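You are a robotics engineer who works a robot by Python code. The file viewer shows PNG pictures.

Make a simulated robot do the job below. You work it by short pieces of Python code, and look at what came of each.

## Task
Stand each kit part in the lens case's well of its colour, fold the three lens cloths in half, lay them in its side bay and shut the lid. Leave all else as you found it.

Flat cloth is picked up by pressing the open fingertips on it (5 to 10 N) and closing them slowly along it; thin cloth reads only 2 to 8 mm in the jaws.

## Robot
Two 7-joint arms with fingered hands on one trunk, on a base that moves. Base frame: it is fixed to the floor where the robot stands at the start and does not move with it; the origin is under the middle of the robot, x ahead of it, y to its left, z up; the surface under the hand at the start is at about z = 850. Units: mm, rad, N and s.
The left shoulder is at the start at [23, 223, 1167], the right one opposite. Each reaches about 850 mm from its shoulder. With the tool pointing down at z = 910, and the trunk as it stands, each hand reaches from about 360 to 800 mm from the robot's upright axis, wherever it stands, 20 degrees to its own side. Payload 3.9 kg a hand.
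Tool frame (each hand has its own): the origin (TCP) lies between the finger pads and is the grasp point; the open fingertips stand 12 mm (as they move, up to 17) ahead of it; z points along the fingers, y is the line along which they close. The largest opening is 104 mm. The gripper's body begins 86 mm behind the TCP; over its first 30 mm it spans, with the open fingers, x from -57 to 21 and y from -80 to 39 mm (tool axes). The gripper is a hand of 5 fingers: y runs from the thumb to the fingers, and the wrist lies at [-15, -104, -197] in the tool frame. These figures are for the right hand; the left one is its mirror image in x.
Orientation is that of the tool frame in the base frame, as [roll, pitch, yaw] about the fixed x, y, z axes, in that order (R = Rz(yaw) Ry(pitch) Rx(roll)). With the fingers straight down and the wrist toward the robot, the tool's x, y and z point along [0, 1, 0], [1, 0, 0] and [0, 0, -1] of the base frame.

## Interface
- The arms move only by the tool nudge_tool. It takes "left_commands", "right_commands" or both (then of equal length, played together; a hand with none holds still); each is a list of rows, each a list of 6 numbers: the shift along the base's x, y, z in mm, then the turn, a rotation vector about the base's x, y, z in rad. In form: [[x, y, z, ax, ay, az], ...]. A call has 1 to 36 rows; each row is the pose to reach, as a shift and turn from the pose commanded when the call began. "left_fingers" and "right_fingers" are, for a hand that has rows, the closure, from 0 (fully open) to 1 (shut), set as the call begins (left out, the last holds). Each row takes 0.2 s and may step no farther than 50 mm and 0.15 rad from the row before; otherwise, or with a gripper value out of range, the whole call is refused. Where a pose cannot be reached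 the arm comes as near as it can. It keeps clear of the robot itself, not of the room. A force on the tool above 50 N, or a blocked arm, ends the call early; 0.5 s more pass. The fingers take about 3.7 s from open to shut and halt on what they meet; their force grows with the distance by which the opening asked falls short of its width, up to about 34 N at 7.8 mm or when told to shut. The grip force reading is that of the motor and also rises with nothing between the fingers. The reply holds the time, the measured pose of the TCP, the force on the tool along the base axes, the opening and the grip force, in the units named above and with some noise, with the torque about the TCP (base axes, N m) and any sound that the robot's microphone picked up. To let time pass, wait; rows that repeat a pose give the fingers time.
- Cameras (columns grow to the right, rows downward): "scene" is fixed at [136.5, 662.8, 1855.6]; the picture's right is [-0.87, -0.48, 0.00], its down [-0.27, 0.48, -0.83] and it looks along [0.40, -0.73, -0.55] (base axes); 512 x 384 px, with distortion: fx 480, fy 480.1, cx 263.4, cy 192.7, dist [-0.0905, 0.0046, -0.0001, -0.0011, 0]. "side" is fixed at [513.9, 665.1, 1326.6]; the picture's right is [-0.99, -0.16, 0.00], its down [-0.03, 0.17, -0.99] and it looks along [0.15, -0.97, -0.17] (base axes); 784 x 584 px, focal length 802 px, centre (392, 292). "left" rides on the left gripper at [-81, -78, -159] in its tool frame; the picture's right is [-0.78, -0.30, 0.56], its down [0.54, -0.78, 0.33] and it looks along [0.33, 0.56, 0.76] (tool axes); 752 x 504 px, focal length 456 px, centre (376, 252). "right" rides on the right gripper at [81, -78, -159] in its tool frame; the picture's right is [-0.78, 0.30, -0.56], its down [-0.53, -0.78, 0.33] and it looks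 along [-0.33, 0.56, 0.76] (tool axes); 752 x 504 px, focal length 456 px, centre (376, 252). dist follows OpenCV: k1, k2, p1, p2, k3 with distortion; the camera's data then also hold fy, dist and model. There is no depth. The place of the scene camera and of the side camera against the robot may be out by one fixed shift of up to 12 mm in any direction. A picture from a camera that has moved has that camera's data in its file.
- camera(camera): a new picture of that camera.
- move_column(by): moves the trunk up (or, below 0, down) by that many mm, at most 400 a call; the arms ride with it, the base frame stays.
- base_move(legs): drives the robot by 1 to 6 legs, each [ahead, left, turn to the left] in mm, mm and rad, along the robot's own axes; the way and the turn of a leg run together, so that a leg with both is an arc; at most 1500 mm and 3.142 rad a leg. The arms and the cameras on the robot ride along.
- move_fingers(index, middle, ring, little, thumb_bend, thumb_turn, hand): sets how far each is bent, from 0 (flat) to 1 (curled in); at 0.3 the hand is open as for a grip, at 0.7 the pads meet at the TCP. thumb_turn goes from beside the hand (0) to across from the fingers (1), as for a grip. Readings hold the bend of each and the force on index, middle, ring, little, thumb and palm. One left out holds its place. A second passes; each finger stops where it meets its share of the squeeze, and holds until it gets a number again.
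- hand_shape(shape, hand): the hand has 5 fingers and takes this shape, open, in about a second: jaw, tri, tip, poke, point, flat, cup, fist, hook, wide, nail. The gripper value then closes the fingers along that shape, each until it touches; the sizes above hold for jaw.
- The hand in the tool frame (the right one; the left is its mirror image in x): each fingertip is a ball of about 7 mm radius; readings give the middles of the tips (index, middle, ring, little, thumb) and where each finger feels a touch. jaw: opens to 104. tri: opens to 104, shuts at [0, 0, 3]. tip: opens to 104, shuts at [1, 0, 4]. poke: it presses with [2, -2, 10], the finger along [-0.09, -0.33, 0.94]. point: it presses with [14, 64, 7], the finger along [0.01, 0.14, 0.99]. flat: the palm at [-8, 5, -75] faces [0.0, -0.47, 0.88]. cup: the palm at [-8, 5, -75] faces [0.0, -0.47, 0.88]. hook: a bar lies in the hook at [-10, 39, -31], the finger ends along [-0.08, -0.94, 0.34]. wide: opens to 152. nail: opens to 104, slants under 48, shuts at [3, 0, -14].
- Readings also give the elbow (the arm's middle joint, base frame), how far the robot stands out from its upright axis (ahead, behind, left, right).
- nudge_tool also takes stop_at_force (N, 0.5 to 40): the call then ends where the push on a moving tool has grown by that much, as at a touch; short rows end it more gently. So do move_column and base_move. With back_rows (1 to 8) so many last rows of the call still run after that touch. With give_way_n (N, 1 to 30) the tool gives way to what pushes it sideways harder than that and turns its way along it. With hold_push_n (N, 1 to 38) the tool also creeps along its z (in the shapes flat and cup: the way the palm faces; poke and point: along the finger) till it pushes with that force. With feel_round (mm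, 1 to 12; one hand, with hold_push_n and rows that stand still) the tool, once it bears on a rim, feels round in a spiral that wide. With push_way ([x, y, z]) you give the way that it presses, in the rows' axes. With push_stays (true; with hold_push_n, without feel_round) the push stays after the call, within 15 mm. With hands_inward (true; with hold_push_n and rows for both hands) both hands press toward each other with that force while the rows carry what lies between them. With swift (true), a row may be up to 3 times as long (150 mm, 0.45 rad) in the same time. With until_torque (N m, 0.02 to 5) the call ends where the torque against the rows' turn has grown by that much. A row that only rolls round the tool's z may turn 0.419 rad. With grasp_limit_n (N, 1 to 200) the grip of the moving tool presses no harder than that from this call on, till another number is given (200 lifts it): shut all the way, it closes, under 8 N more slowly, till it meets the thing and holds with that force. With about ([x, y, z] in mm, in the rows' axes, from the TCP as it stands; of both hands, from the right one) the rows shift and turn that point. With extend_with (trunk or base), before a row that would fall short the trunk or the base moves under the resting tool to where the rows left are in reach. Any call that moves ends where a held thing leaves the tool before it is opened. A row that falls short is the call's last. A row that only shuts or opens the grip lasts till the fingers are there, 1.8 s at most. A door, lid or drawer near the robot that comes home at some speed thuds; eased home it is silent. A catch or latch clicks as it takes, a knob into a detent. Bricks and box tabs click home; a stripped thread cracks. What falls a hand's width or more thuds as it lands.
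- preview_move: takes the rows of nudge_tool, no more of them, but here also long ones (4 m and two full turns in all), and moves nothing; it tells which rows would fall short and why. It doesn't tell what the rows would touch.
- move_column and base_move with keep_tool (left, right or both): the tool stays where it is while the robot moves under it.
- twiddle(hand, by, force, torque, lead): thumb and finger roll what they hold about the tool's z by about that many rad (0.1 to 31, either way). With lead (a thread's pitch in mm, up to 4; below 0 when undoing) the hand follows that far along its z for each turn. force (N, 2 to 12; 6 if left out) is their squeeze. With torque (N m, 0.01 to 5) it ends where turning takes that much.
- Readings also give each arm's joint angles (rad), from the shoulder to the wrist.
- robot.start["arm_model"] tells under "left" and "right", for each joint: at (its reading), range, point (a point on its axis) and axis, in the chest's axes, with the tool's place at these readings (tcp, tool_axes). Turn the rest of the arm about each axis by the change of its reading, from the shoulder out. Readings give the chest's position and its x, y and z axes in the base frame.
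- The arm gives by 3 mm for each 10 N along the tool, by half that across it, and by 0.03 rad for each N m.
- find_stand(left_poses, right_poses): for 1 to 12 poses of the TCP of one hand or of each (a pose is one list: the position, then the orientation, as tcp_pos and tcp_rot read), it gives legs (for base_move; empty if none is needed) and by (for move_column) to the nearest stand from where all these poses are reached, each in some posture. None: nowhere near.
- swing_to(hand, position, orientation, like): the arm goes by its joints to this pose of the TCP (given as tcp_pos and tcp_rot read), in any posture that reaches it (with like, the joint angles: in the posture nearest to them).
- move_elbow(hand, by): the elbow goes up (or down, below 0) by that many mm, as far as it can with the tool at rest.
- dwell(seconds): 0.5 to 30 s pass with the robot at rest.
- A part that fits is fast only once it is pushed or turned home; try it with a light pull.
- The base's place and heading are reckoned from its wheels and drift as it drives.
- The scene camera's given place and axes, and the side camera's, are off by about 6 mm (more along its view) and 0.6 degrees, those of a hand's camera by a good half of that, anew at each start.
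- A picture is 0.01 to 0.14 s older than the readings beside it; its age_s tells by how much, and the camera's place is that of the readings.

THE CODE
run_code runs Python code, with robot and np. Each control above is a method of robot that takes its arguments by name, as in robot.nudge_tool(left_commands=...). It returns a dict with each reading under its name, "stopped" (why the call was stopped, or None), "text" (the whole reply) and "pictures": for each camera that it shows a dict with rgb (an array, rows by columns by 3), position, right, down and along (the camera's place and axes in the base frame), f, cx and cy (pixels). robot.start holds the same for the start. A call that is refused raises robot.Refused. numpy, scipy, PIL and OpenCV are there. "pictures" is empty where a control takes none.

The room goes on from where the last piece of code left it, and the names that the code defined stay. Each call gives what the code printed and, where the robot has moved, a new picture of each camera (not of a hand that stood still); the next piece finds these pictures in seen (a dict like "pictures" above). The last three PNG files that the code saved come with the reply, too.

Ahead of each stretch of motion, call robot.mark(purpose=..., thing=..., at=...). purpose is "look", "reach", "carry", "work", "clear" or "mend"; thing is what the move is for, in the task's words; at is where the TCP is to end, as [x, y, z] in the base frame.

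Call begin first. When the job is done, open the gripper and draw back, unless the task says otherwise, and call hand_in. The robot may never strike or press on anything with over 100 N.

Request:
begin()

```text
The code runs in /workdir/runs/start0.
clock: 0.0
left_tcp_pos: [540.1, 90.3, 1252.9]
left_tcp_rot: [-3.142, 0.0, 1.571]
left_contact_force: [0.0, 0.0, 0.0]
left_wrist_torque: [0.0, 0.0, 0.0]
left_finger_gap: 103.5
left_grasp_force: 0.1
left_shape: jaw
left_bend: [0.3, 0.3, 0.3, 0.3, 0.3, 0.97]
left_finger forces: [0.1, 0.0, 0.1, 0.1, 0.0, 0.0]
left_fingertips: [[-6.2, 57.9, 3.5], [12.0, 59.5, 3.7], [27.9, 59.9, 0.4], [42.6, 56.7, -19.3], [0.6, -59.5, 2.1]]
left_joint angles: [2.025, 0.396, -1.258, 1.368, -1.831, 1.737, -2.225]
left_elbow: [304.0, 332.0, 1296.0]
right_tcp_pos: [393.5, -314.7, 1194.8]
right_tcp_rot: [-3.14, -0.002, 1.571]
right_contact_force: [0.0, 0.0, 0.0]
right_wrist_torque: [0.0, 0.0, 0.0]
right_finger_gap: 103.8
right_grasp_force: 0.0
right_shape: jaw
right_bend: [0.3, 0.3, 0.3, 0.3, 0.3, 0.97]
right_finger forces: [0.1, 0.0, 0.1, 0.0, 0.0, 0.0]
right_fingertips: [[6.4, 58.4, 2.6], [-11.1, 59.8, 3.6], [-27.2, 59.2, 0.0], [-43.0, 57.2, -19.4], [-0.6, -58.5, 1.5]]
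right_joint angles: [0.19, 2.429, 0.136, 2.039, -0.99, 0.859, -2.606]
right_elbow: [6.0, -435.0, 1417.0]
trunk travel left (down, up): [-283.0, 108.0]
robot x, y, heading: [0.3, 4.5, 0.003]
stands out: [620.0, 380.0, 410.0, 510.0]
chest position: [-16.6, -1.0, 1168.4]
chest axes: [[0.999, 0.0, -0.0444], [0.0, 1.0, 0.0009], [0.0444, -0.0009, 0.999]]
at 0 s; pictures: scene, right, left, side
```

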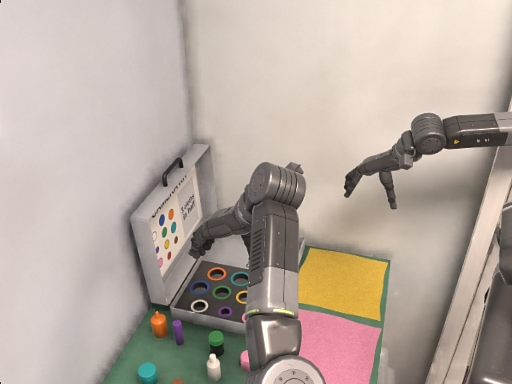

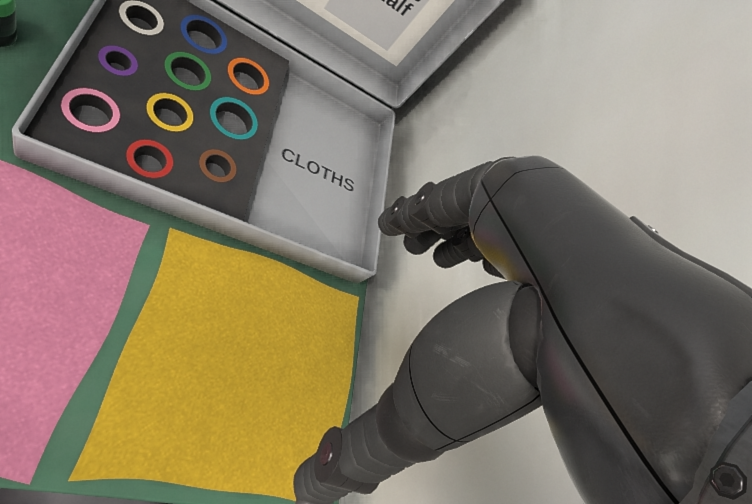

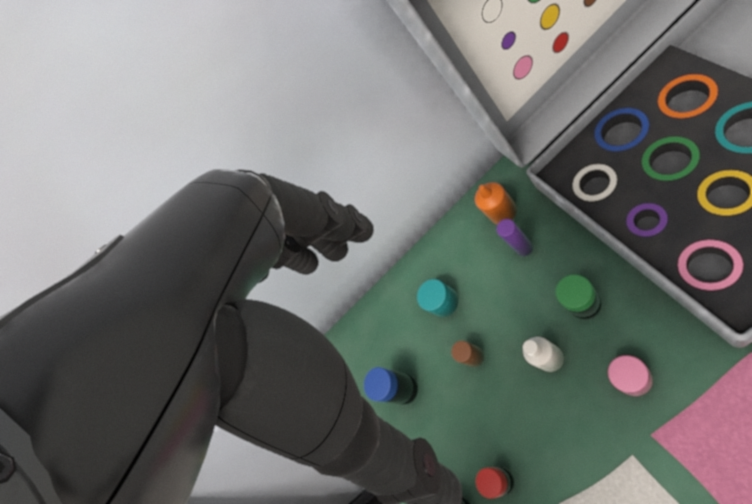

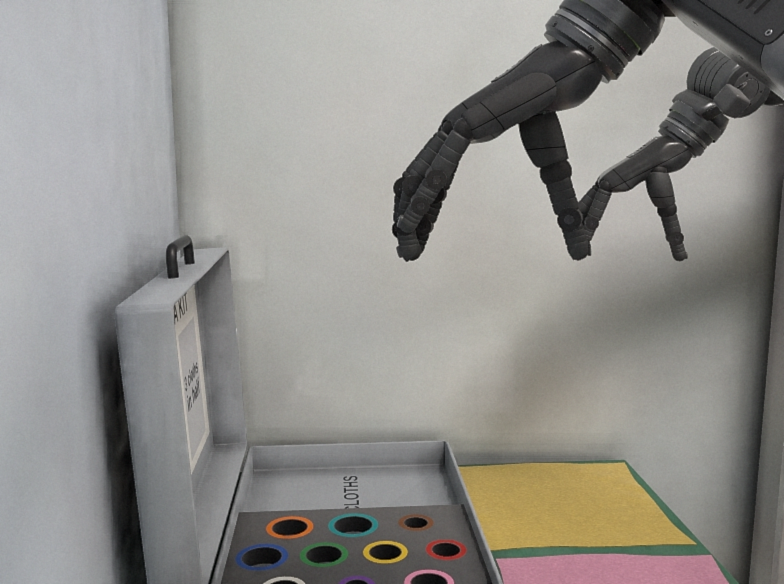

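```python
import numpy as np, cv2, json
from PIL import Image
from scipy.spatial.transform import Rotation as Rot
np.set_printoptions(precision=3,suppress=True,linewidth=160)
S=robot.start
print(S.keys())
for k,p in S['pictures'].items():
    print(k,{a:(b if a!='rgb' else b.shape) for a,b in p.items()})
print(S['arm_model'])
P0=dict(S['pictures'])
def save(p,name,box=None,s=2):
    im=p['rgb'] if isinstance(p,dict) else p
    if box is not None: im=im[box[1]:box[3],box[0]:box[2]]
    im=cv2.resize(np.ascontiguousarray(im),None,fx=s,fy=s,interpolation=cv2.INTER_CUBIC)
    Image.fromarray(im).save(name)
save(P0['scene'],'a.png',(80,130,420,384),4)
save(P0['left'],'b.png',None,2)
save(P0['right'],'c.png',None,2)
```

```text
dict_keys(['stopped', 'text', 'clock', 'left_tcp_pos', 'left_tcp_rot', 'left_contact_force', 'left_wrist_torque', 'left_finger_gap', 'left_grasp_force', 'left_shape', 'left_bend', 'left_finger forces', 'left_fingertips', 'left_joint angles', 'left_elbow', 'right_tcp_pos', 'right_tcp_rot', 'right_contact_force', 'right_wrist_torque', 'right_finger_gap', 'right_grasp_force', 'right_shape', 'right_bend', 'right_finger forces', 'right_fingertips', 'right_joint angles', 'right_elbow', 'trunk travel left (down, up)', 'robot x, y, heading', 'stands out', 'chest position', 'chest axes', 'pictures', 'arm_model'])
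scene {'position': array([ 136.5,  662.8, 1855.6]), 'right': array([-0.875, -0.485,  0.   ]), 'down': array([-0.267,  0.482, -0.835]), 'along': array([ 0.405, -0.73 , -0.551]), 'f': 480.0, 'cx': 263.4, 'cy': 192.7, 'fy': 480.1, 'dist': array([-0.09 ,  0.005, -0.   , -0.001,  0.   ]), 'model': 'radial', 'age_s': 0.077, 'rgb': (384, 512, 3)}
right {'position': array([ 315.2, -234.9, 1355. ]), 'right': array([ 0.297, -0.777,  0.555]), 'down': array([-0.778, -0.534, -0.332]), 'along': array([ 0.554, -0.333, -0.763]), 'f': 456.3, 'cx': 376.0, 'cy': 252.0, 'age_s': 0.031, 'rgb': (504, 752, 3)}
left {'position': array([ 462.9,    9. , 1410.7]), 'right': array([-0.297, -0.776, -0.556]), 'down': array([-0.777,  0.535, -0.332]), 'along': array([ 0.555,  0.333, -0.762]), 'f': 456.3, 'cx': 376.0, 'cy': 252.0, 'age_s': 0.028, 'rgb': (504, 752, 3)}
side {'position': array([ 513.9,  665.1, 1326.6]), 'right': array([-0.988, -0.156,  0.   ]), 'down': array([-0.027,  0.17 , -0.985]), 'along': array([ 0.154, -0.973, -0.172]), 'f': 802.3, 'cx': 392.0, 'cy': 292.0, 'age_s': 0.103, 'rgb': (584, 784, 3)}
{'left': {'at': [2.02441, 0.39619, -1.25821, 1.36816, -1.83137, 1.7366, -2.22564], 'range': [[-1.15192, 2.96706], [-0.40143, 2.56563], [-2.56563, 2.56563], [0.03491, 2.51327], [-2.86234, 2.86234], [-2.00713, 2.00713], [-3.00197, 3.00197]], 'point': [[39.2, 154.6, 0.5], [39.2, 224.1, 0.4], [120.7, 262.1, 40.1], [314.7, 333.1, 141.7], [364.8, 268.5, 197.2], [438.4, 107.8, 302.3], [473.4, 107.7, 259.9]], 'axis': [[0.0, -1.0, 0.0009], [-0.4388, 0.0008, 0.8986], [-0.829, -0.3863, -0.4044], [0.5242, -0.2845, -0.8027], [-0.3579, 0.7817, -0.5108], [0.6116, 0.6096, 0.5043], [-0.6368, 0.001, 0.771]], 'slides': [False, False, False, False, False, False, False], 'tcp': [551.5, 92.6, 109.9], 'tool_axes': [[0.0001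, 1.0, -0.0012], [0.999, -0.0001, 0.0445], [0.0445, -0.0012, -0.999]]}, 'right': {'at': [0.19094, 2.42967, 0.13596, 2.03907, -0.98908, 0.85888, -2.60647], 'range': [[-1.15192, 2.96706], [-0.40143, 2.56563], [-2.56563, 2.56563], [0.03491, 2.51327], [-2.86234, 2.86234], [-2.00713, 2.00713], [-3.00197, 3.00197]], 'point': [[39.2, -152.5, 0.7], [39.2, -222.0, 0.8], [25.1, -286.1, 73.9], [11.1, -433.7, 250.0], [106.0, -407.1, 257.0], [294.8, -327.6, 238.5], [329.7, -327.6, 196.1]], 'axis': [[0.0, -1.0, 0.0009], [-0.9817, -0.0001, -0.1903], [-0.1441, -0.6526, 0.7439], [-0.2562, 0.7507, 0.6089], [0.918, 0.3863, -0.09], [-0.3938, 0.8603, -0.3239], [0.6358, 0.0004, -0.7719]], 'slides': [False, False, False, False, False, False, False], 'tcp': [407.6, -312.5, 46.0], 'tool_axes': [[-0.0002, 1.0, 0.0004], [0.9991, 0.0001, 0.0432], [0.0432, 0.0004, -0.9991]]}}
at 0 s; pictures: a.png, b.png, c.png
```

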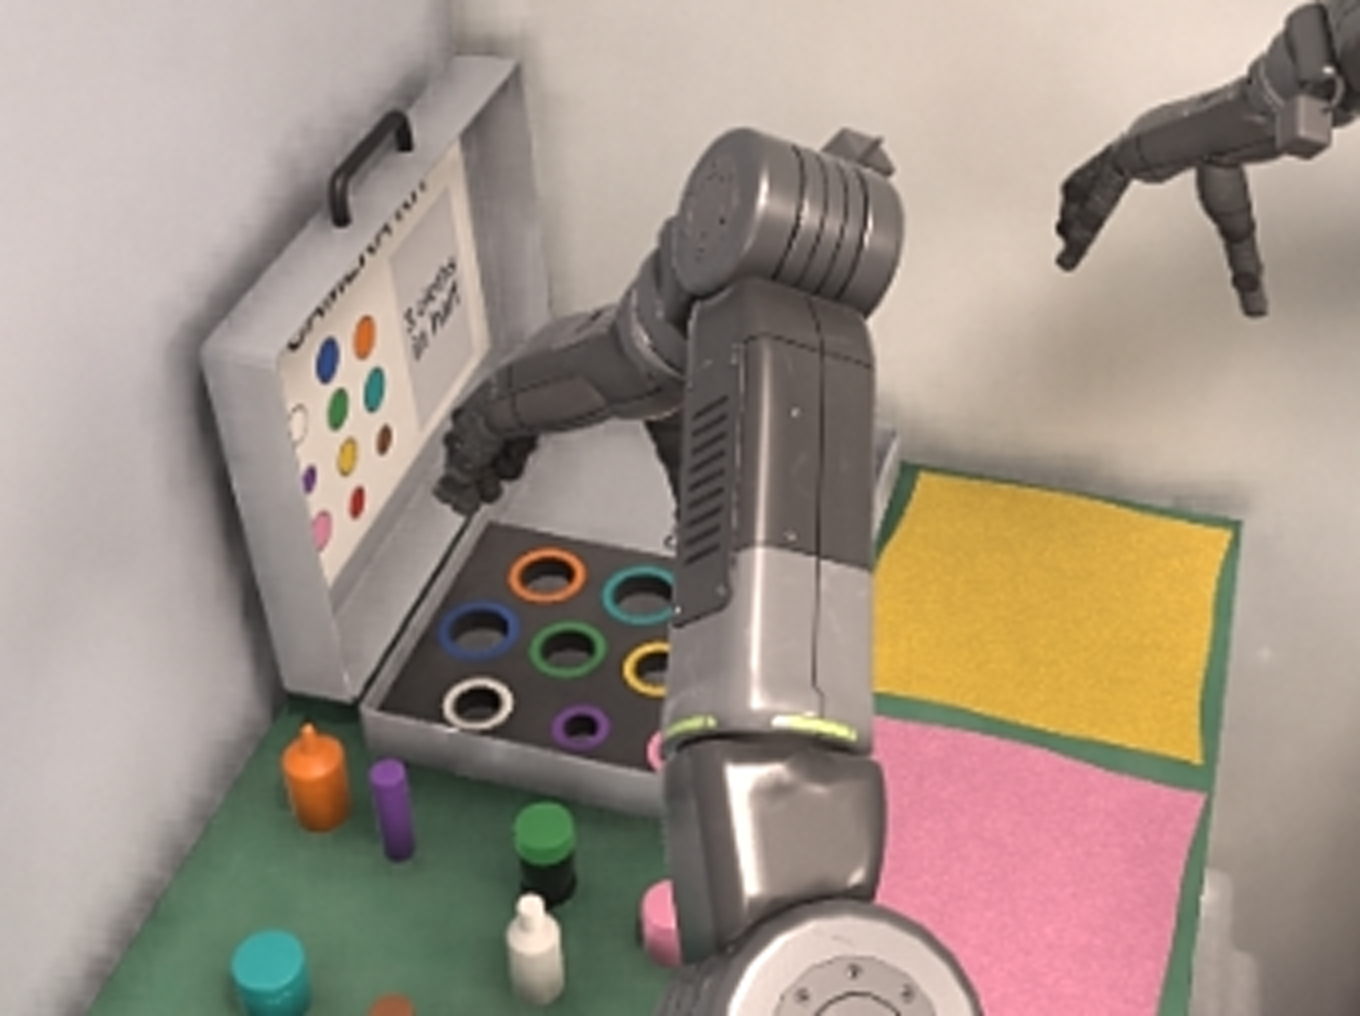

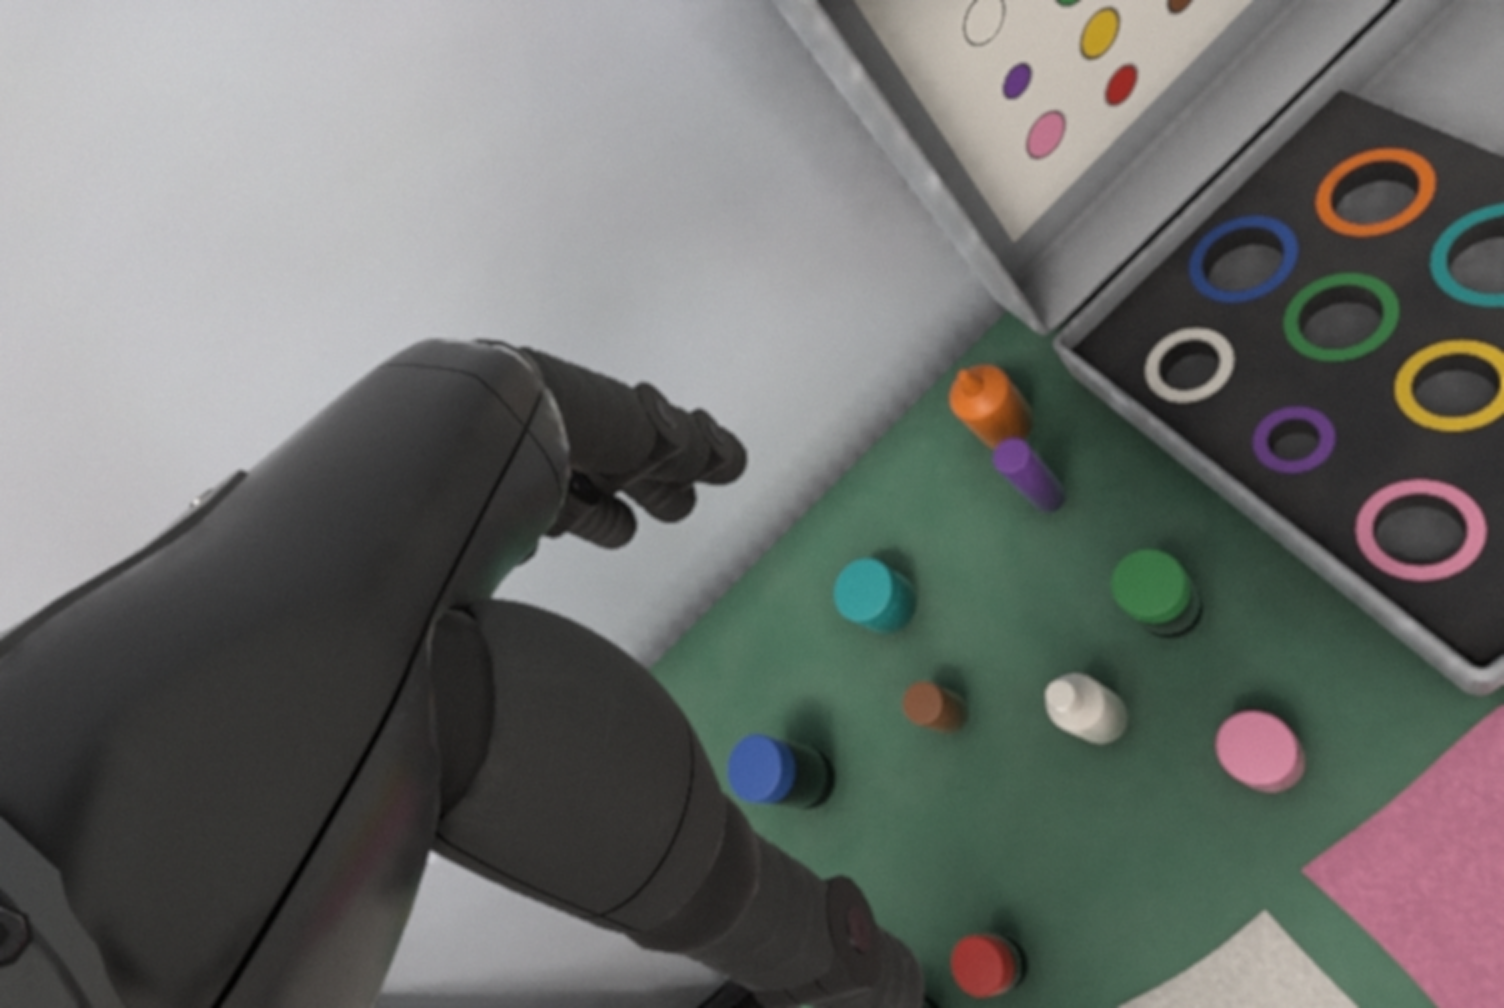

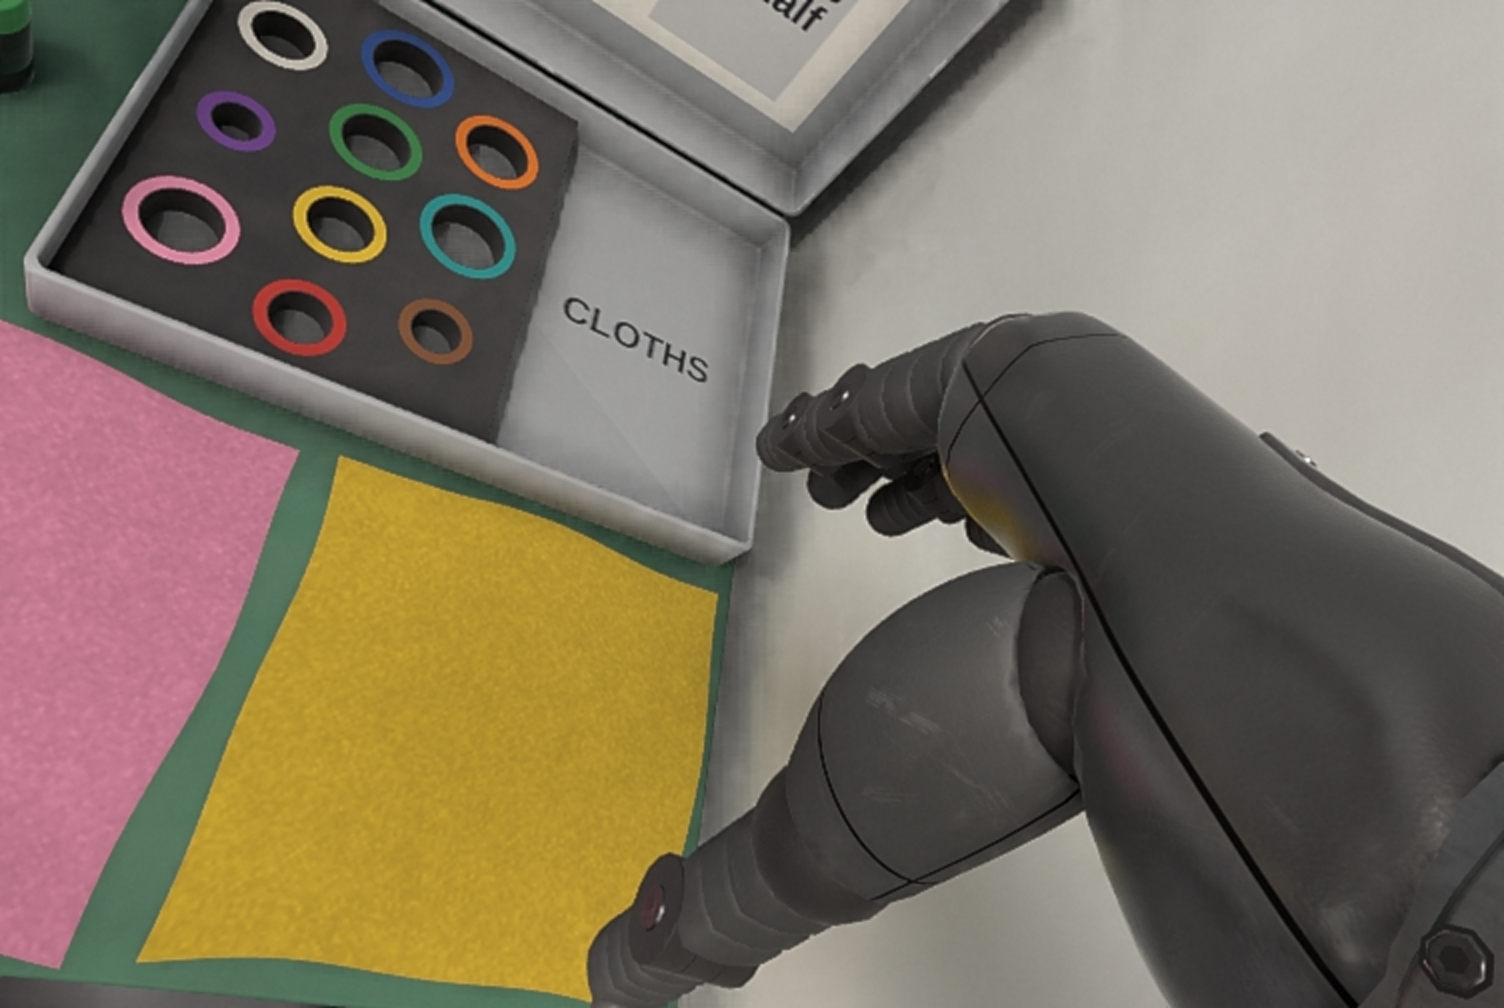

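```python
def ray(p,u,v):
    if 'dist' in p and p.get('dist') is not None:
        K=np.array([[p['f'],0,p['cx']],[0,p.get('fy',p['f']),p['cy']],[0,0,1]])
        x,y=cv2.undistortPoints(np.array([[[u,v]]],float),K,np.array(p['dist'],float))[0,0]
    else:
        x,y=(u-p['cx'])/p['f'],(v-p['cy'])/p['f']
    d=np.array(p['along'])+x*np.array(p['right'])+y*np.array(p['down'])
    return np.array(p['position'],float),d/np.linalg.norm(d)
def onz(p,u,v,z):
    o,d=ray(p,u,v); return o+d*(z-o[2])/d[2]
def proj(p,X):
    X=np.atleast_2d(np.array(X,float))-p['position']
    z=X@p['along']; x=X@p['right']/z; y=X@p['down']/z
    if 'dist' in p and p.get('dist') is not None:
        k1,k2,p1,p2,k3=p['dist']; r2=x*x+y*y; f=1+k1*r2+k2*r2*r2+k3*r2**3
        x,y=x*f+2*p1*x*y+p2*(r2+2*x*x), y*f+p1*(r2+2*y*y)+2*p2*x*y
    return np.stack([p['cx']+p['f']*x,p['cy']+p.get('fy',p['f'])*y],1).squeeze()
def tri(obs):
    A=np.zeros((3,3));b=np.zeros(3);rs=[]
    for p,u,v in obs:
        o,d=ray(p,u,v);M=np.eye(3)-np.outer(d,d);A+=M;b+=M@o;rs.append((o,M))
    X=np.linalg.solve(A,b)
    return X,[round(float(np.linalg.norm(M@(X-o))),1) for o,M in rs]
L,R_,SC,SD=P0['left'],P0['right'],P0['scene'],P0['side']
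wl={'white':(1189,365),'blue':(1243,259),'orange':(1375,192),'green':(1341,317),'purple':(1294,440),'pink':(1421,530),'yellow':(1456,385)}
wr={'white':(283,35),'blue':(407,68),'orange':(497,152),'green':(375,142),'purple':(236,121),'pink':(181,220),'yellow':(339,224),'teal':(467,236),'red':(299,318),'brown':(435,331)}
for k in wl:
    print(k,tri([(L,wl[k][0]/2-.25,wl[k][1]/2-.25),(R_,wr[k][0]/2-.25,wr[k][1]/2-.25)]))
ws={'white':(478,704),'blue':(479,631),'orange':(547,575),'green':(568,649),'purple':(580,727)}
for k in ws:
    print(k,tri([(L,wl[k][0]/2-.25,wl[k][1]/2-.25),(R_,wr[k][0]/2-.25,wr[k][1]/2-.25),(SC,80+ws[k][0]/4-.4,130+ws[k][1]/4-.4)]))
save(SD,'a.png',None,2)
save(SC,'b.png',None,3)
```

```text
white (array([745.664, -53.875, 886.793]), [2.6, 2.6])
blue (array([ 785.4  , -111.96 ,  887.937]), [2.9, 2.9])
orange (array([ 775.477, -182.566,  887.03 ]), [2.8, 2.8])
green (array([ 720.647, -127.262,  887.227]), [2.8, 2.8])
purple (array([673.556, -70.705, 886.922]), [2.3, 2.3])
pink (array([601.138, -87.536, 887.381]), [2.4, 2.4])
yellow (array([ 655.865, -142.358,  887.075]), [2.7, 2.7])
white (array([740.954, -53.935, 886.285]), [6.7, 1.8, 8.2])
blue (array([ 780.413, -111.646,  887.435]), [7.1, 1.5, 8.4])
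orange (array([ 769.222, -181.952,  888.499]), [7.0, 1.1, 8.0])
green (array([ 715.776, -127.156,  886.916]), [7.0, 1.7, 8.3])
purple (array([669.742, -70.739, 885.097]), [6.3, 2.4, 8.3])
at 0 s; pictures: a.png, b.png
```

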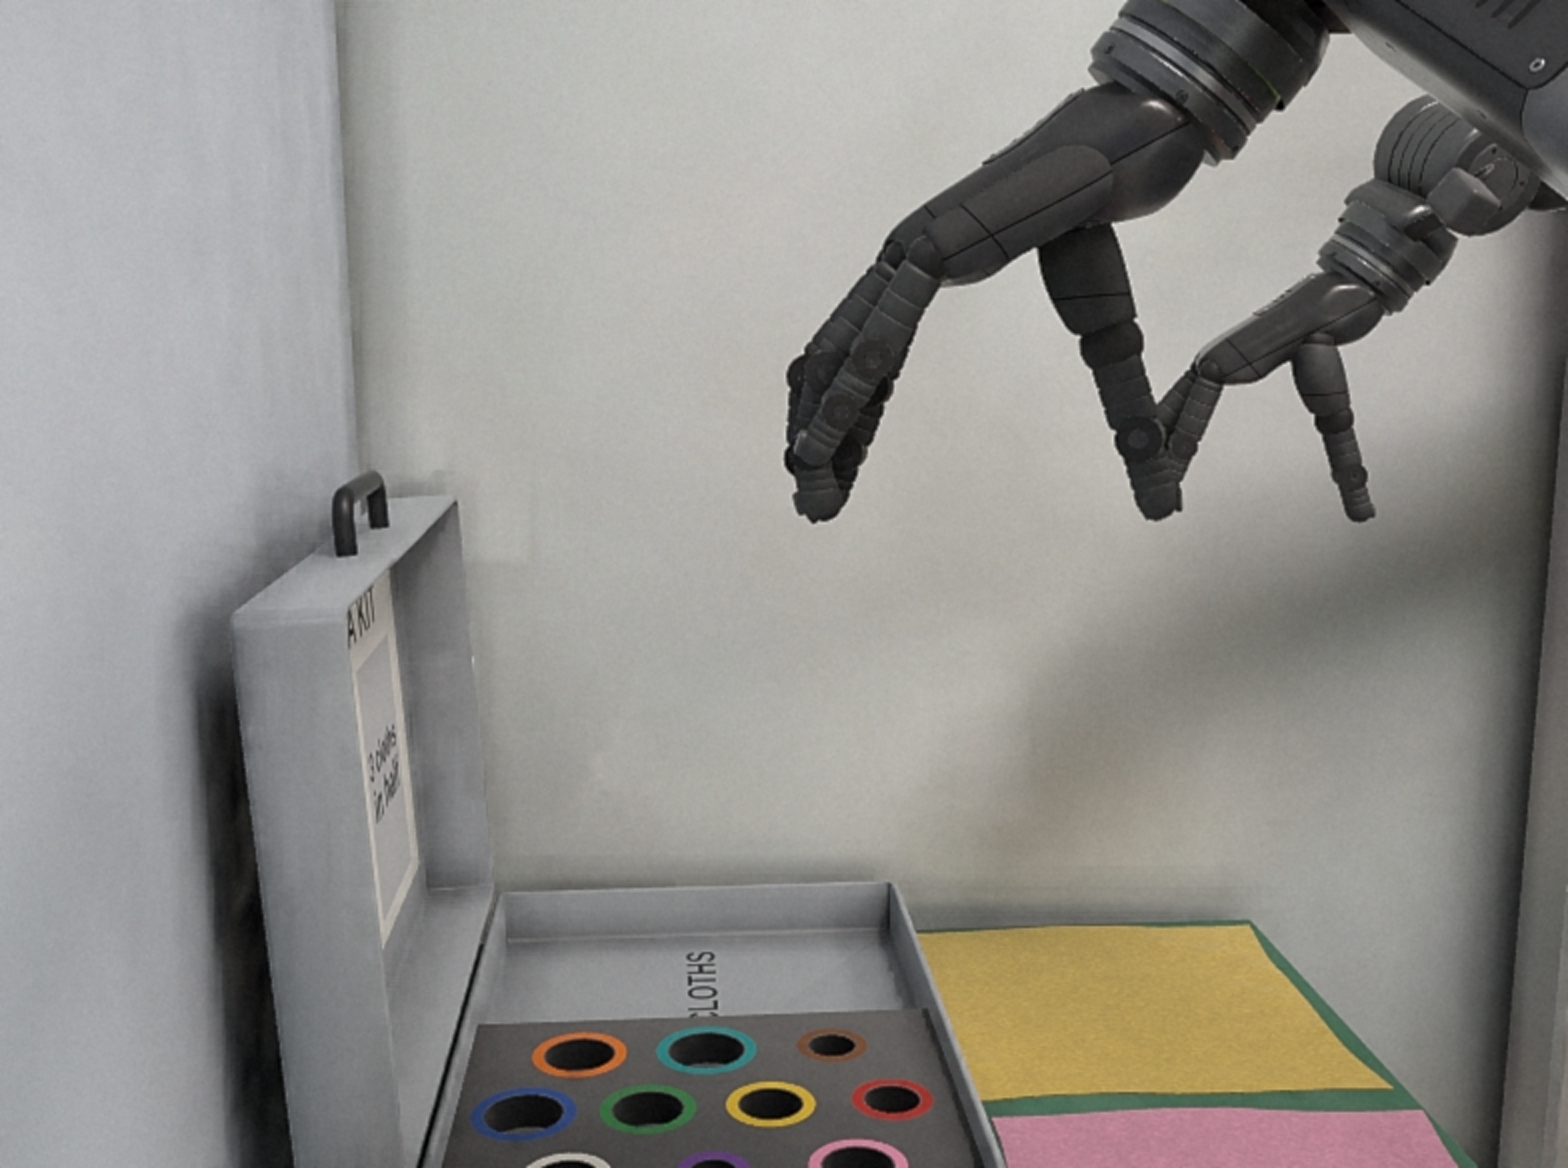

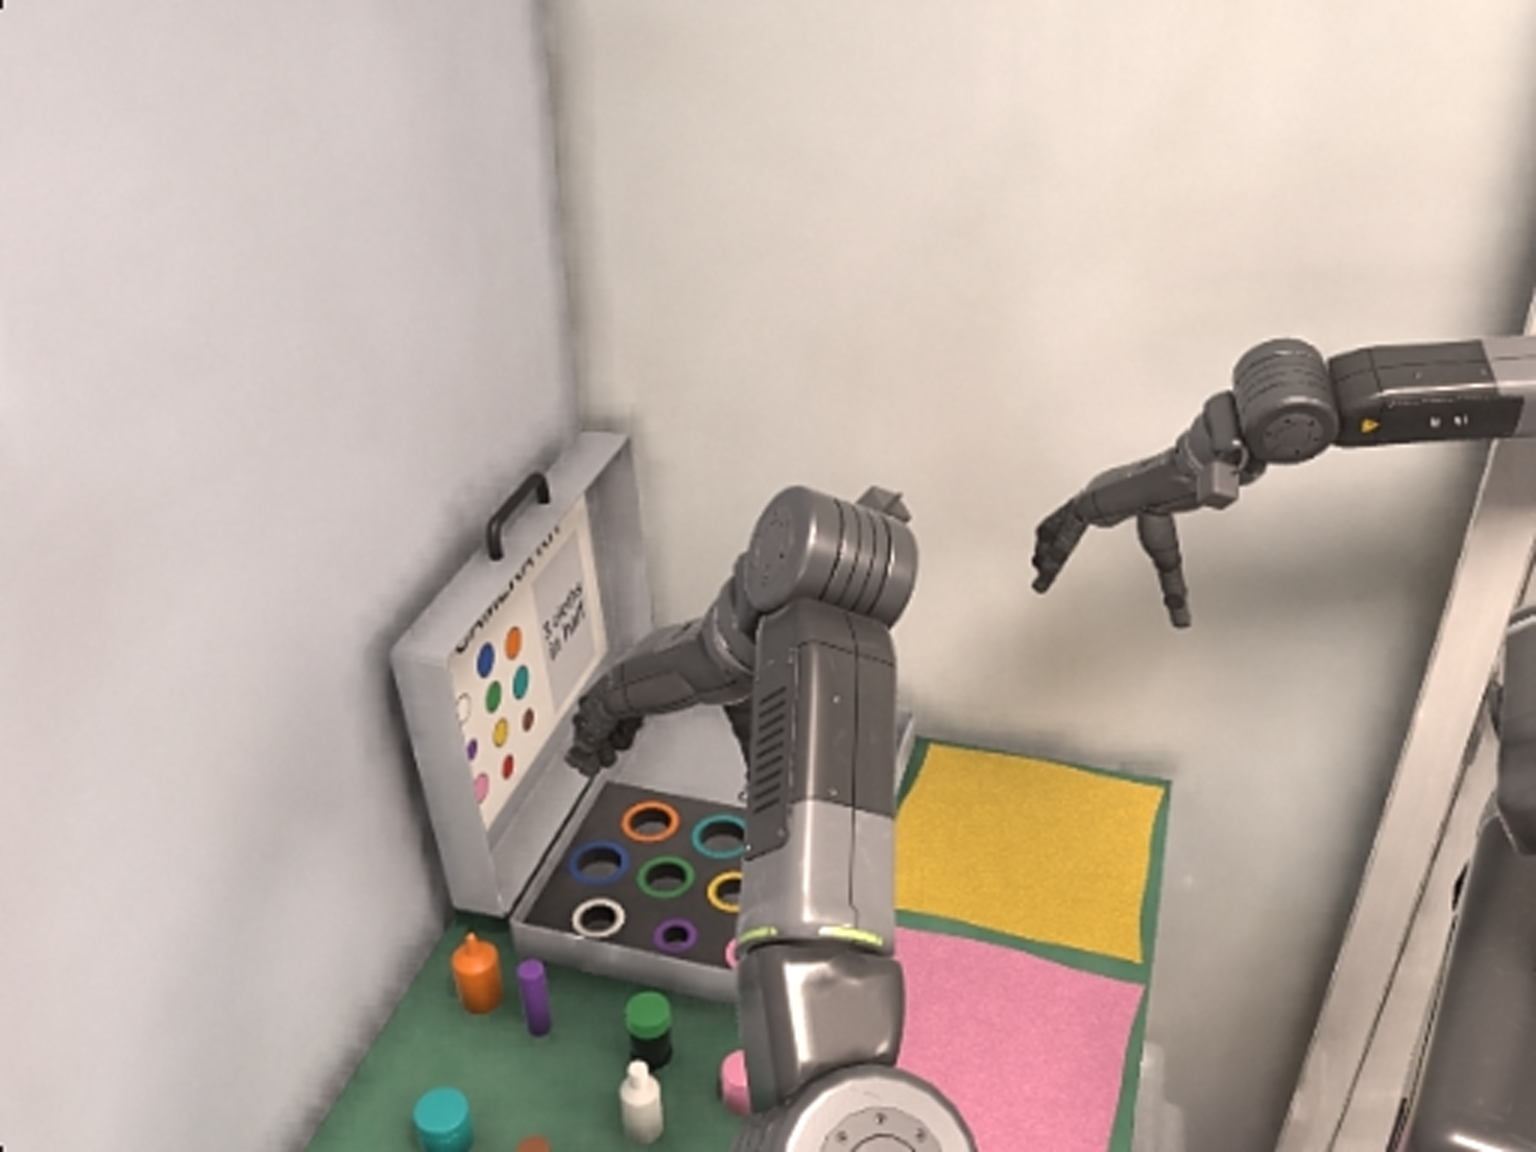

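```python
h=lambda u,v:(u/2-.25,v/2-.25)
q=lambda u,v:(80+u/4-.4,130+v/4-.4)
t3=lambda u,v:(u/3-.33,v/3-.33)
print('wells R',{k:onz(R_,*h(*wr[k]),887).round(1) for k in wr})
print('wells L',{k:onz(L,*h(*wl[k]),887).round(1) for k in wl})
print('case near-left rim',tri([(L,*h(1480,685)),(R_,*h(27,262))]))
print('case near-right rim',tri([(R_,*h(750,543)),(SD,*h(892,883))]))
print('case far-right rim',tri([(R_,*h(790,220)),(SD,*h(500,892))]))
print('case far-left rim',tri([(L,*h(1056,345)),(SC,*q(361,708))]))
print('foam far right',tri([(L,*h(1341,91)),(R_,*h(578,122)),(SD,*h(479,1025))]))
print('foam near right',onz(R_,*h(497,441),887))
print('lid top right inner',tri([(SC,*q(520,60)),(SD,*h(457,497))]))
print('lid top left outer',tri([(SC,*q(203,350)),(SD,*h(233,617))]))
print('lid top left inner',tri([(SC,*q(275,362)),(SD,*h(345,615))]))
print('handle L foot',tri([(SC,*q(341,222)),(SD,*h(346,553))]))
print('handle R foot',tri([(SC,*q(403,148)),(SD,*h(379,526))]))
print('handle L top',tri([(SC,*q(338,182)),(SD,*h(342,497))]))
print('handle R top',tri([(SC,*q(399,118)),(SD,*h(376,477))]))
print('yellow near-left',tri([(R_,*h(137,962)),(SD,*h(1394,1088)),(SC,*q(1203,765))]))
print('yellow near-right',tri([(SD,*h(1250,925)),(SC,*q(1232,532))]))
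print('yellow far-right',tri([(R_,*h(718,595)),(SC,*q(920,472))]))
print('pink near-right',tri([(R_,*h(60,968)),(SD,*h(1424,1109)),(SC,*q(1205,795))]))
for n,uv in dict(yfl=(340,456),yfr=(718,595),ynl=(137,962),ynr=(592,1002),pfr=(299,451),pnr=(60,968),tabr1=(735,565),tabr2=(700,840),tabn1=(0,978),tabn2=(400,1005)).items(): print(n,onz(R_,*h(*uv),851))
for n,uv in dict(pfl=(1302,870),wfr=(1266,910),wedge=(1120,1005),wall1=(1005,310),wall2=(650,668)).items(): print(n,onz(L,*h(*uv),851))
for n,uv in dict(tabnr=(1243,521),tabr=(903,462),tabn=(1188,1010),wall1=(288,705),wall2=(90,1010)).items(): print(n,onz(SC,*q(*uv),851))
print('orange tip',tri([(L,*h(966,378)),(SC,*q(308,730))]))
print('purple top',tri([(L,*h(1012,456)),(SC,*q(388,770))]))
print('green top',tri([(L,*h(1147,582)),(SC,*q(545,826))]))
print('teal top',tri([(L,*h(866,591)),(SC,*q(269,958))]))
print('white top',tri([(L,*h(1060,694)),(SC,*q(531,903))]))
```

```text
wells R {'white': array([742.5, -53.1, 887. ]), 'blue': array([ 782.8, -110.7,  887. ]), 'orange': array([ 772.1, -181.3,  887. ]), 'green': array([ 717.7, -126.1,  887. ]), 'purple': array([671.1, -69.8, 887. ]), 'pink': array([599. , -86.4, 887. ]), 'yellow': array([ 653.1, -141.1,  887. ]), 'teal': array([ 700.2, -197.6,  887. ]), 'red': array([ 587.8, -156.9,  887. ]), 'brown': array([ 629. , -214.8,  887. ])}
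wells L {'white': array([748.1, -55.3, 887. ]), 'blue': array([ 788.9, -114. ,  887. ]), 'orange': array([ 778.3, -184.6,  887. ]), 'green': array([ 723.4, -129.1,  887. ]), 'purple': array([675.7, -72.1, 887. ]), 'pink': array([603.4, -89. , 887. ]), 'yellow': array([ 658.3, -144.1,  887. ])}
case near-left rim (array([528.323, -62.547, 902.904]), [0.6, 0.6])
case near-right rim (array([ 609.296, -434.724,  915.71 ]), [0.2, 0.2])
case far-right rim (array([ 880.96 , -373.848,  913.321]), [2.8, 2.8])
case far-left rim (array([797.358,  -1.791, 898.315]), [5.9, 5.9])
foam far right (array([ 840.973, -209.887,  893.352]), [3.1, 3.4, 1.2])
foam near right [ 589.76  -276.063  887.   ]
lid top right inner (array([ 895.061, -365.136, 1194.786]), [6.5, 6.5])
lid top left outer (array([ 855.416,   22.209, 1189.492]), [4.7, 4.7])
lid top left inner (array([ 809.474,   10.42 , 1189.656]), [4.2, 4.2])
handle L foot (array([ 867.229, -122.502, 1195.104]), [5.1, 5.1])
handle R foot (array([ 888.719, -216.508, 1196.129]), [5.1, 5.1])
handle L top (array([ 868.372, -124.941, 1224.005]), [5.8, 5.8])
handle R top (array([ 884.906, -209.478, 1224.947]), [6.5, 6.5])
yellow near-left (array([ 294.36 , -263.036,  864.404]), [7.3, 5.4, 10.2])
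yellow near-right (array([ 344.054, -492.432,  871.974]), [8.2, 8.2])
yellow far-right (array([ 586.735, -446.16 ,  866.114]), [6.4, 6.4])
pink near-right (array([ 283.892, -238.955,  864.378]), [7.4, 5.5, 9.5])
yfl [ 548.6  -211.55  851.  ]
yfr [ 602.668 -455.244  851.   ]
ynl [ 301.28  -264.742  851.   ]
ynr [ 352.906 -471.113  851.   ]
pfr [ 538.817 -193.373  851.   ]
pnr [ 290.547 -240.541  851.   ]
tabr1 [ 630.052 -459.174  851.   ]
tabr2 [ 453.273 -501.638  851.   ]
tabn1 [ 281.111 -224.01   851.   ]
tabn2 [ 320.804 -376.766  851.   ]
pfl [492.7    45.437 851.   ]
wfr [482.661  70.421 851.   ]
wedge [467.618 159.492 851.   ]
wall1 [886.006  11.799 851.   ]
wall2 [794.475 389.658 851.   ]
tabnr [ 337.132 -526.087  851.   ]
tabr [ 604.061 -463.05   851.   ]
tabn [234.336 -76.464 851.   ]
wall1 [869.276  -9.067 851.   ]
wall2 [812.322 246.498 851.   ]
orange tip (array([792.875,  52.563, 930.624]), [5.6, 5.6])
purple top (array([729.514,  53.093, 928.563]), [6.2, 6.2])
green top (array([631.663,  28.317, 906.345]), [7.7, 7.7])
teal top (array([725.312, 181.014, 890.17 ]), [5.4, 5.4])
white top (array([595.812,  93.922, 926.469]), [6.8, 6.8])
at 0 s; pictures: none, as the robot has not moved
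```

```python
TH=0.218
U=np.array([np.cos(TH),np.sin(TH),0]);V=np.array([-np.sin(TH),np.cos(TH),0]);Z=np.array([0,0,1.])
def uv(X): X=np.array(X,float); return np.stack([X@U,X@V,X@Z],-1)
def xy(u,v,z): return u*U+v*V+z*Z
R0=np.array([[0,1,0],[1,0,0],[0,0,-1.]]).T
def ori(yaw,tilt=0,roll=0):
    # yaw: direction thumb->fingers; tilt>0: fingers point forward
    return Rot.from_euler('z',yaw).as_matrix()@Rot.from_euler('y',-tilt).as_matrix()@Rot.from_euler('x',roll).as_matrix()@R0
def rpy(R): return Rot.from_matrix(R).as_euler('xyz')
def pose(p,R): return [float(a) for a in list(p)+list(rpy(R))]
W={k:onz(R_,*h(*wr[k]),887)+np.array([2.7,-1.3,0]) for k in wr}
pl={'orange':(966,378,930),'purple':(1012,456,928),'green':(1147,582,906),'teal':(866,591,890),'white':(1060,694,926),'pink':(1256,748,880),'brown':(926,704,890),'blue':(756,770,905),'red':(979,966,900)}
PP={k:onz(L,*h(a,b),z) for k,(a,b,z) in pl.items()}
for k in PP: print(k,PP[k].round(0),uv(PP[k]).round(0),'well',W[k].round(0),uv(W[k]).round(0))
def az(p,sh): return np.arctan2(p[1]-sh[1],p[0]-sh[0])
shL=(23,223)
r=robot.find_stand(left_poses=[pose(W[k]+[0,0,20],ori(az(W[k],shL))) for k in W]+[pose(PP['orange'],ori(-.2)),pose(PP['blue'],ori(.2))]);print(r)
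r=robot.find_stand(left_poses=[pose(W[k]+[0,0,20],ori(az(W[k],shL),.4)) for k in W]+[pose(PP['orange'],ori(-.2,.4)),pose(PP['blue'],ori(.2,.4))]);print(r)
r=robot.find_stand(left_poses=[pose(PP[k],ori(az(PP[k],shL))) for k in PP]);print(r)
r=robot.find_stand(right_poses=[pose(W[k]+[0,0,20],ori(0.1)) for k in W]);print(r)
```

```text
orange [800.  53. 930.] [ 793. -121.  930.] well [ 775. -183.  887.] [ 717. -346.  887.]
purple [737.  54. 928.] [ 731. -107.  928.] well [674. -71. 887.] [ 642. -215.  887.]
green [640.  30. 906.] [ 631. -109.  906.] well [ 720. -127.  887.] [ 676. -280.  887.]
teal [731. 182. 890.] [754.  20. 890.] well [ 703. -199.  887.] [ 643. -346.  887.]
white [603.  96. 926.] [609. -37. 926.] well [745. -54. 887.] [ 716. -214.  887.]
pink [547.  31. 880.] [541. -88. 880.] well [602. -88. 887.] [ 568. -216.  887.]
brown [645. 177. 890.] [668.  33. 890.] well [ 632. -216.  887.] [ 570. -348.  887.]
blue [656. 294. 905.] [704. 146. 905.] well [ 786. -112.  887.] [ 743. -279.  887.]
red [505. 206. 900.] [538.  91. 900.] well [ 591. -158.  887.] [ 542. -282.  887.]
{'stopped': None, 'text': 'legs: [[150.0, -150.0, 0.0], [0.0, 0.0, -0.262]]\nby: 0.0', 'legs': [[150.0, -150.0, 0.0], [0.0, 0.0, -0.262]], 'by': 0.0, 'pictures': {}}
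{'stopped': None, 'text': 'legs: [[150.0, -150.0, 0.0]]\nby: 0.0', 'legs': [[150.0, -150.0, 0.0]], 'by': 0.0, 'pictures': {}}
{'stopped': None, 'text': 'legs: [[150.0, -75.0, 0.0]]\nby: 0.0', 'legs': [[150.0, -75.0, 0.0]], 'by': 0.0, 'pictures': {}}
{'stopped': None, 'text': 'legs: [[150.0, -75.0, 0.0]]\nby: -100.0', 'legs': [[150.0, -75.0, 0.0]], 'by': -100.0, 'pictures': {}}
at 0 s; pictures: scene, side
```

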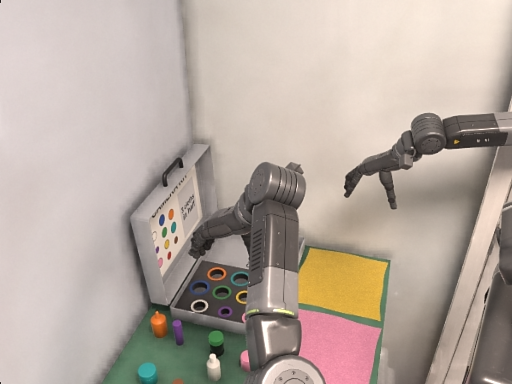

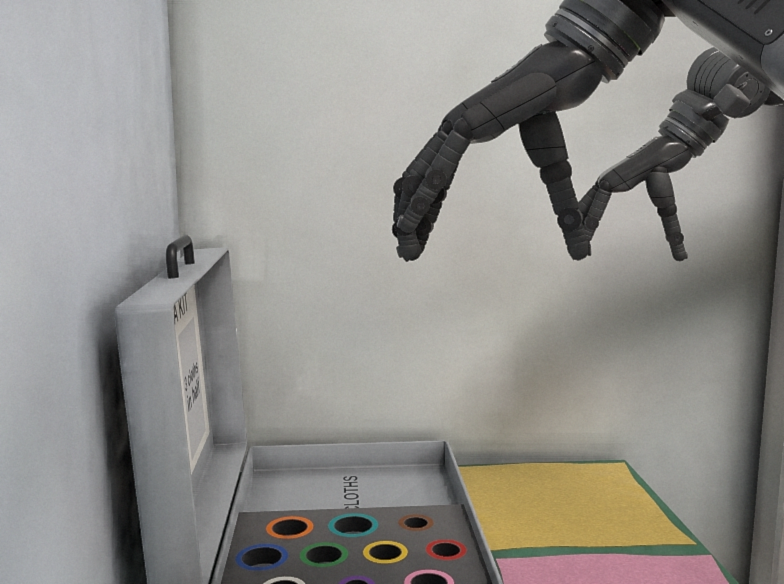

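```python
def ortho(p,z,u0,u1,v0,v1,res=0.5):
    # top view in table frame: up=+u, left=+v
    us=np.arange(u1,u0,-res);vs=np.arange(v1,v0,-res)
    VV,UU=np.meshgrid(vs,us)
    X=UU[...,None]*U+VV[...,None]*V+z*Z
    pr=proj(p,X.reshape(-1,3)).reshape(len(us),len(vs),2).astype(np.float32)
    return cv2.remap(p['rgb'],pr[...,0],pr[...,1],cv2.INTER_CUBIC)
def grid(im,u0,u1,v0,v1,res,step=50):
    im=im.copy()
    for u in range(int(np.ceil(u0/step))*step,int(u1)+1,step):
        y=int((u1-u)/res);ov=im.copy();cv2.line(ov,(0,y),(im.shape[1],y),(255,255,255),1);im=cv2.addWeighted(im,.7,ov,.3,0);cv2.putText(im,str(u),(2,y-2),0,.45,(255,255,0),1)
    for v in range(int(np.ceil(v0/step))*step,int(v1)+1,step):
        x=int((v1-v)/res);ov=im.copy();cv2.line(ov,(x,0),(x,im.shape[0]),(255,255,255),1);im=cv2.addWeighted(im,.7,ov,.3,0);cv2.putText(im,str(v),(x+2,12),0,.45,(255,255,0),1)
    return im
def topview(p,z,u0,u1,v0,v1,res,name,step=50):
    Image.fromarray(grid(ortho(p,z,u0,u1,v0,v1,res),u0,u1,v0,v1,res,step)).save(name)
topview(R_,887,480,820,-600,-150,0.35,'a.png')
save(L,'b.png',(340,160,680,504),4)
save(SC,'c.png',(340,150,512,384),5)
for uvp in [(496,215),(497,270),(492,290),(482,340),(468,380)]:
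    o,d=ray(SC,*uvp)
    print(uvp,[ (o+d*(y-o[1])/d[1]).round(0) for y in (150,0,-150)])
for uvp in [(490,150),(460,260),(427,380),(512,100),(463,380)]:
    o,d=ray(SC,*uvp); t=(-585-o@V)/(d@V); print('on wall',uvp,uv(o+d*t).round(0))
```

```text
(496, 215) [array([ 114.,  150., 1536.]), array([ 107.,    0., 1443.]), array([ 100., -150., 1349.])]
(497, 270) [array([  92.,  150., 1460.]), array([  80.,    0., 1344.]), array([  67., -150., 1228.])]
(492, 290) [array([  90.,  150., 1427.]), array([  76.,    0., 1302.]), array([  62., -150., 1176.])]
(482, 340) [array([  79.,  150., 1337.]), array([  62.,    0., 1185.]), array([  45., -150., 1033.])]
(468, 380) [array([  76.,  150., 1248.]), array([  58.,    0., 1071.]), array([  40., -150.,  893.])]
on wall (490, 150) [  18. -585. 1276.]
on wall (460, 260) [  12. -585.  900.]
on wall (427, 380) [  -5. -585.  309.]
on wall (512, 100) [  -1. -585. 1418.]
on wall (463, 380) [-127. -585.  352.]
at 0 s; pictures: a.png, b.png, c.png
```

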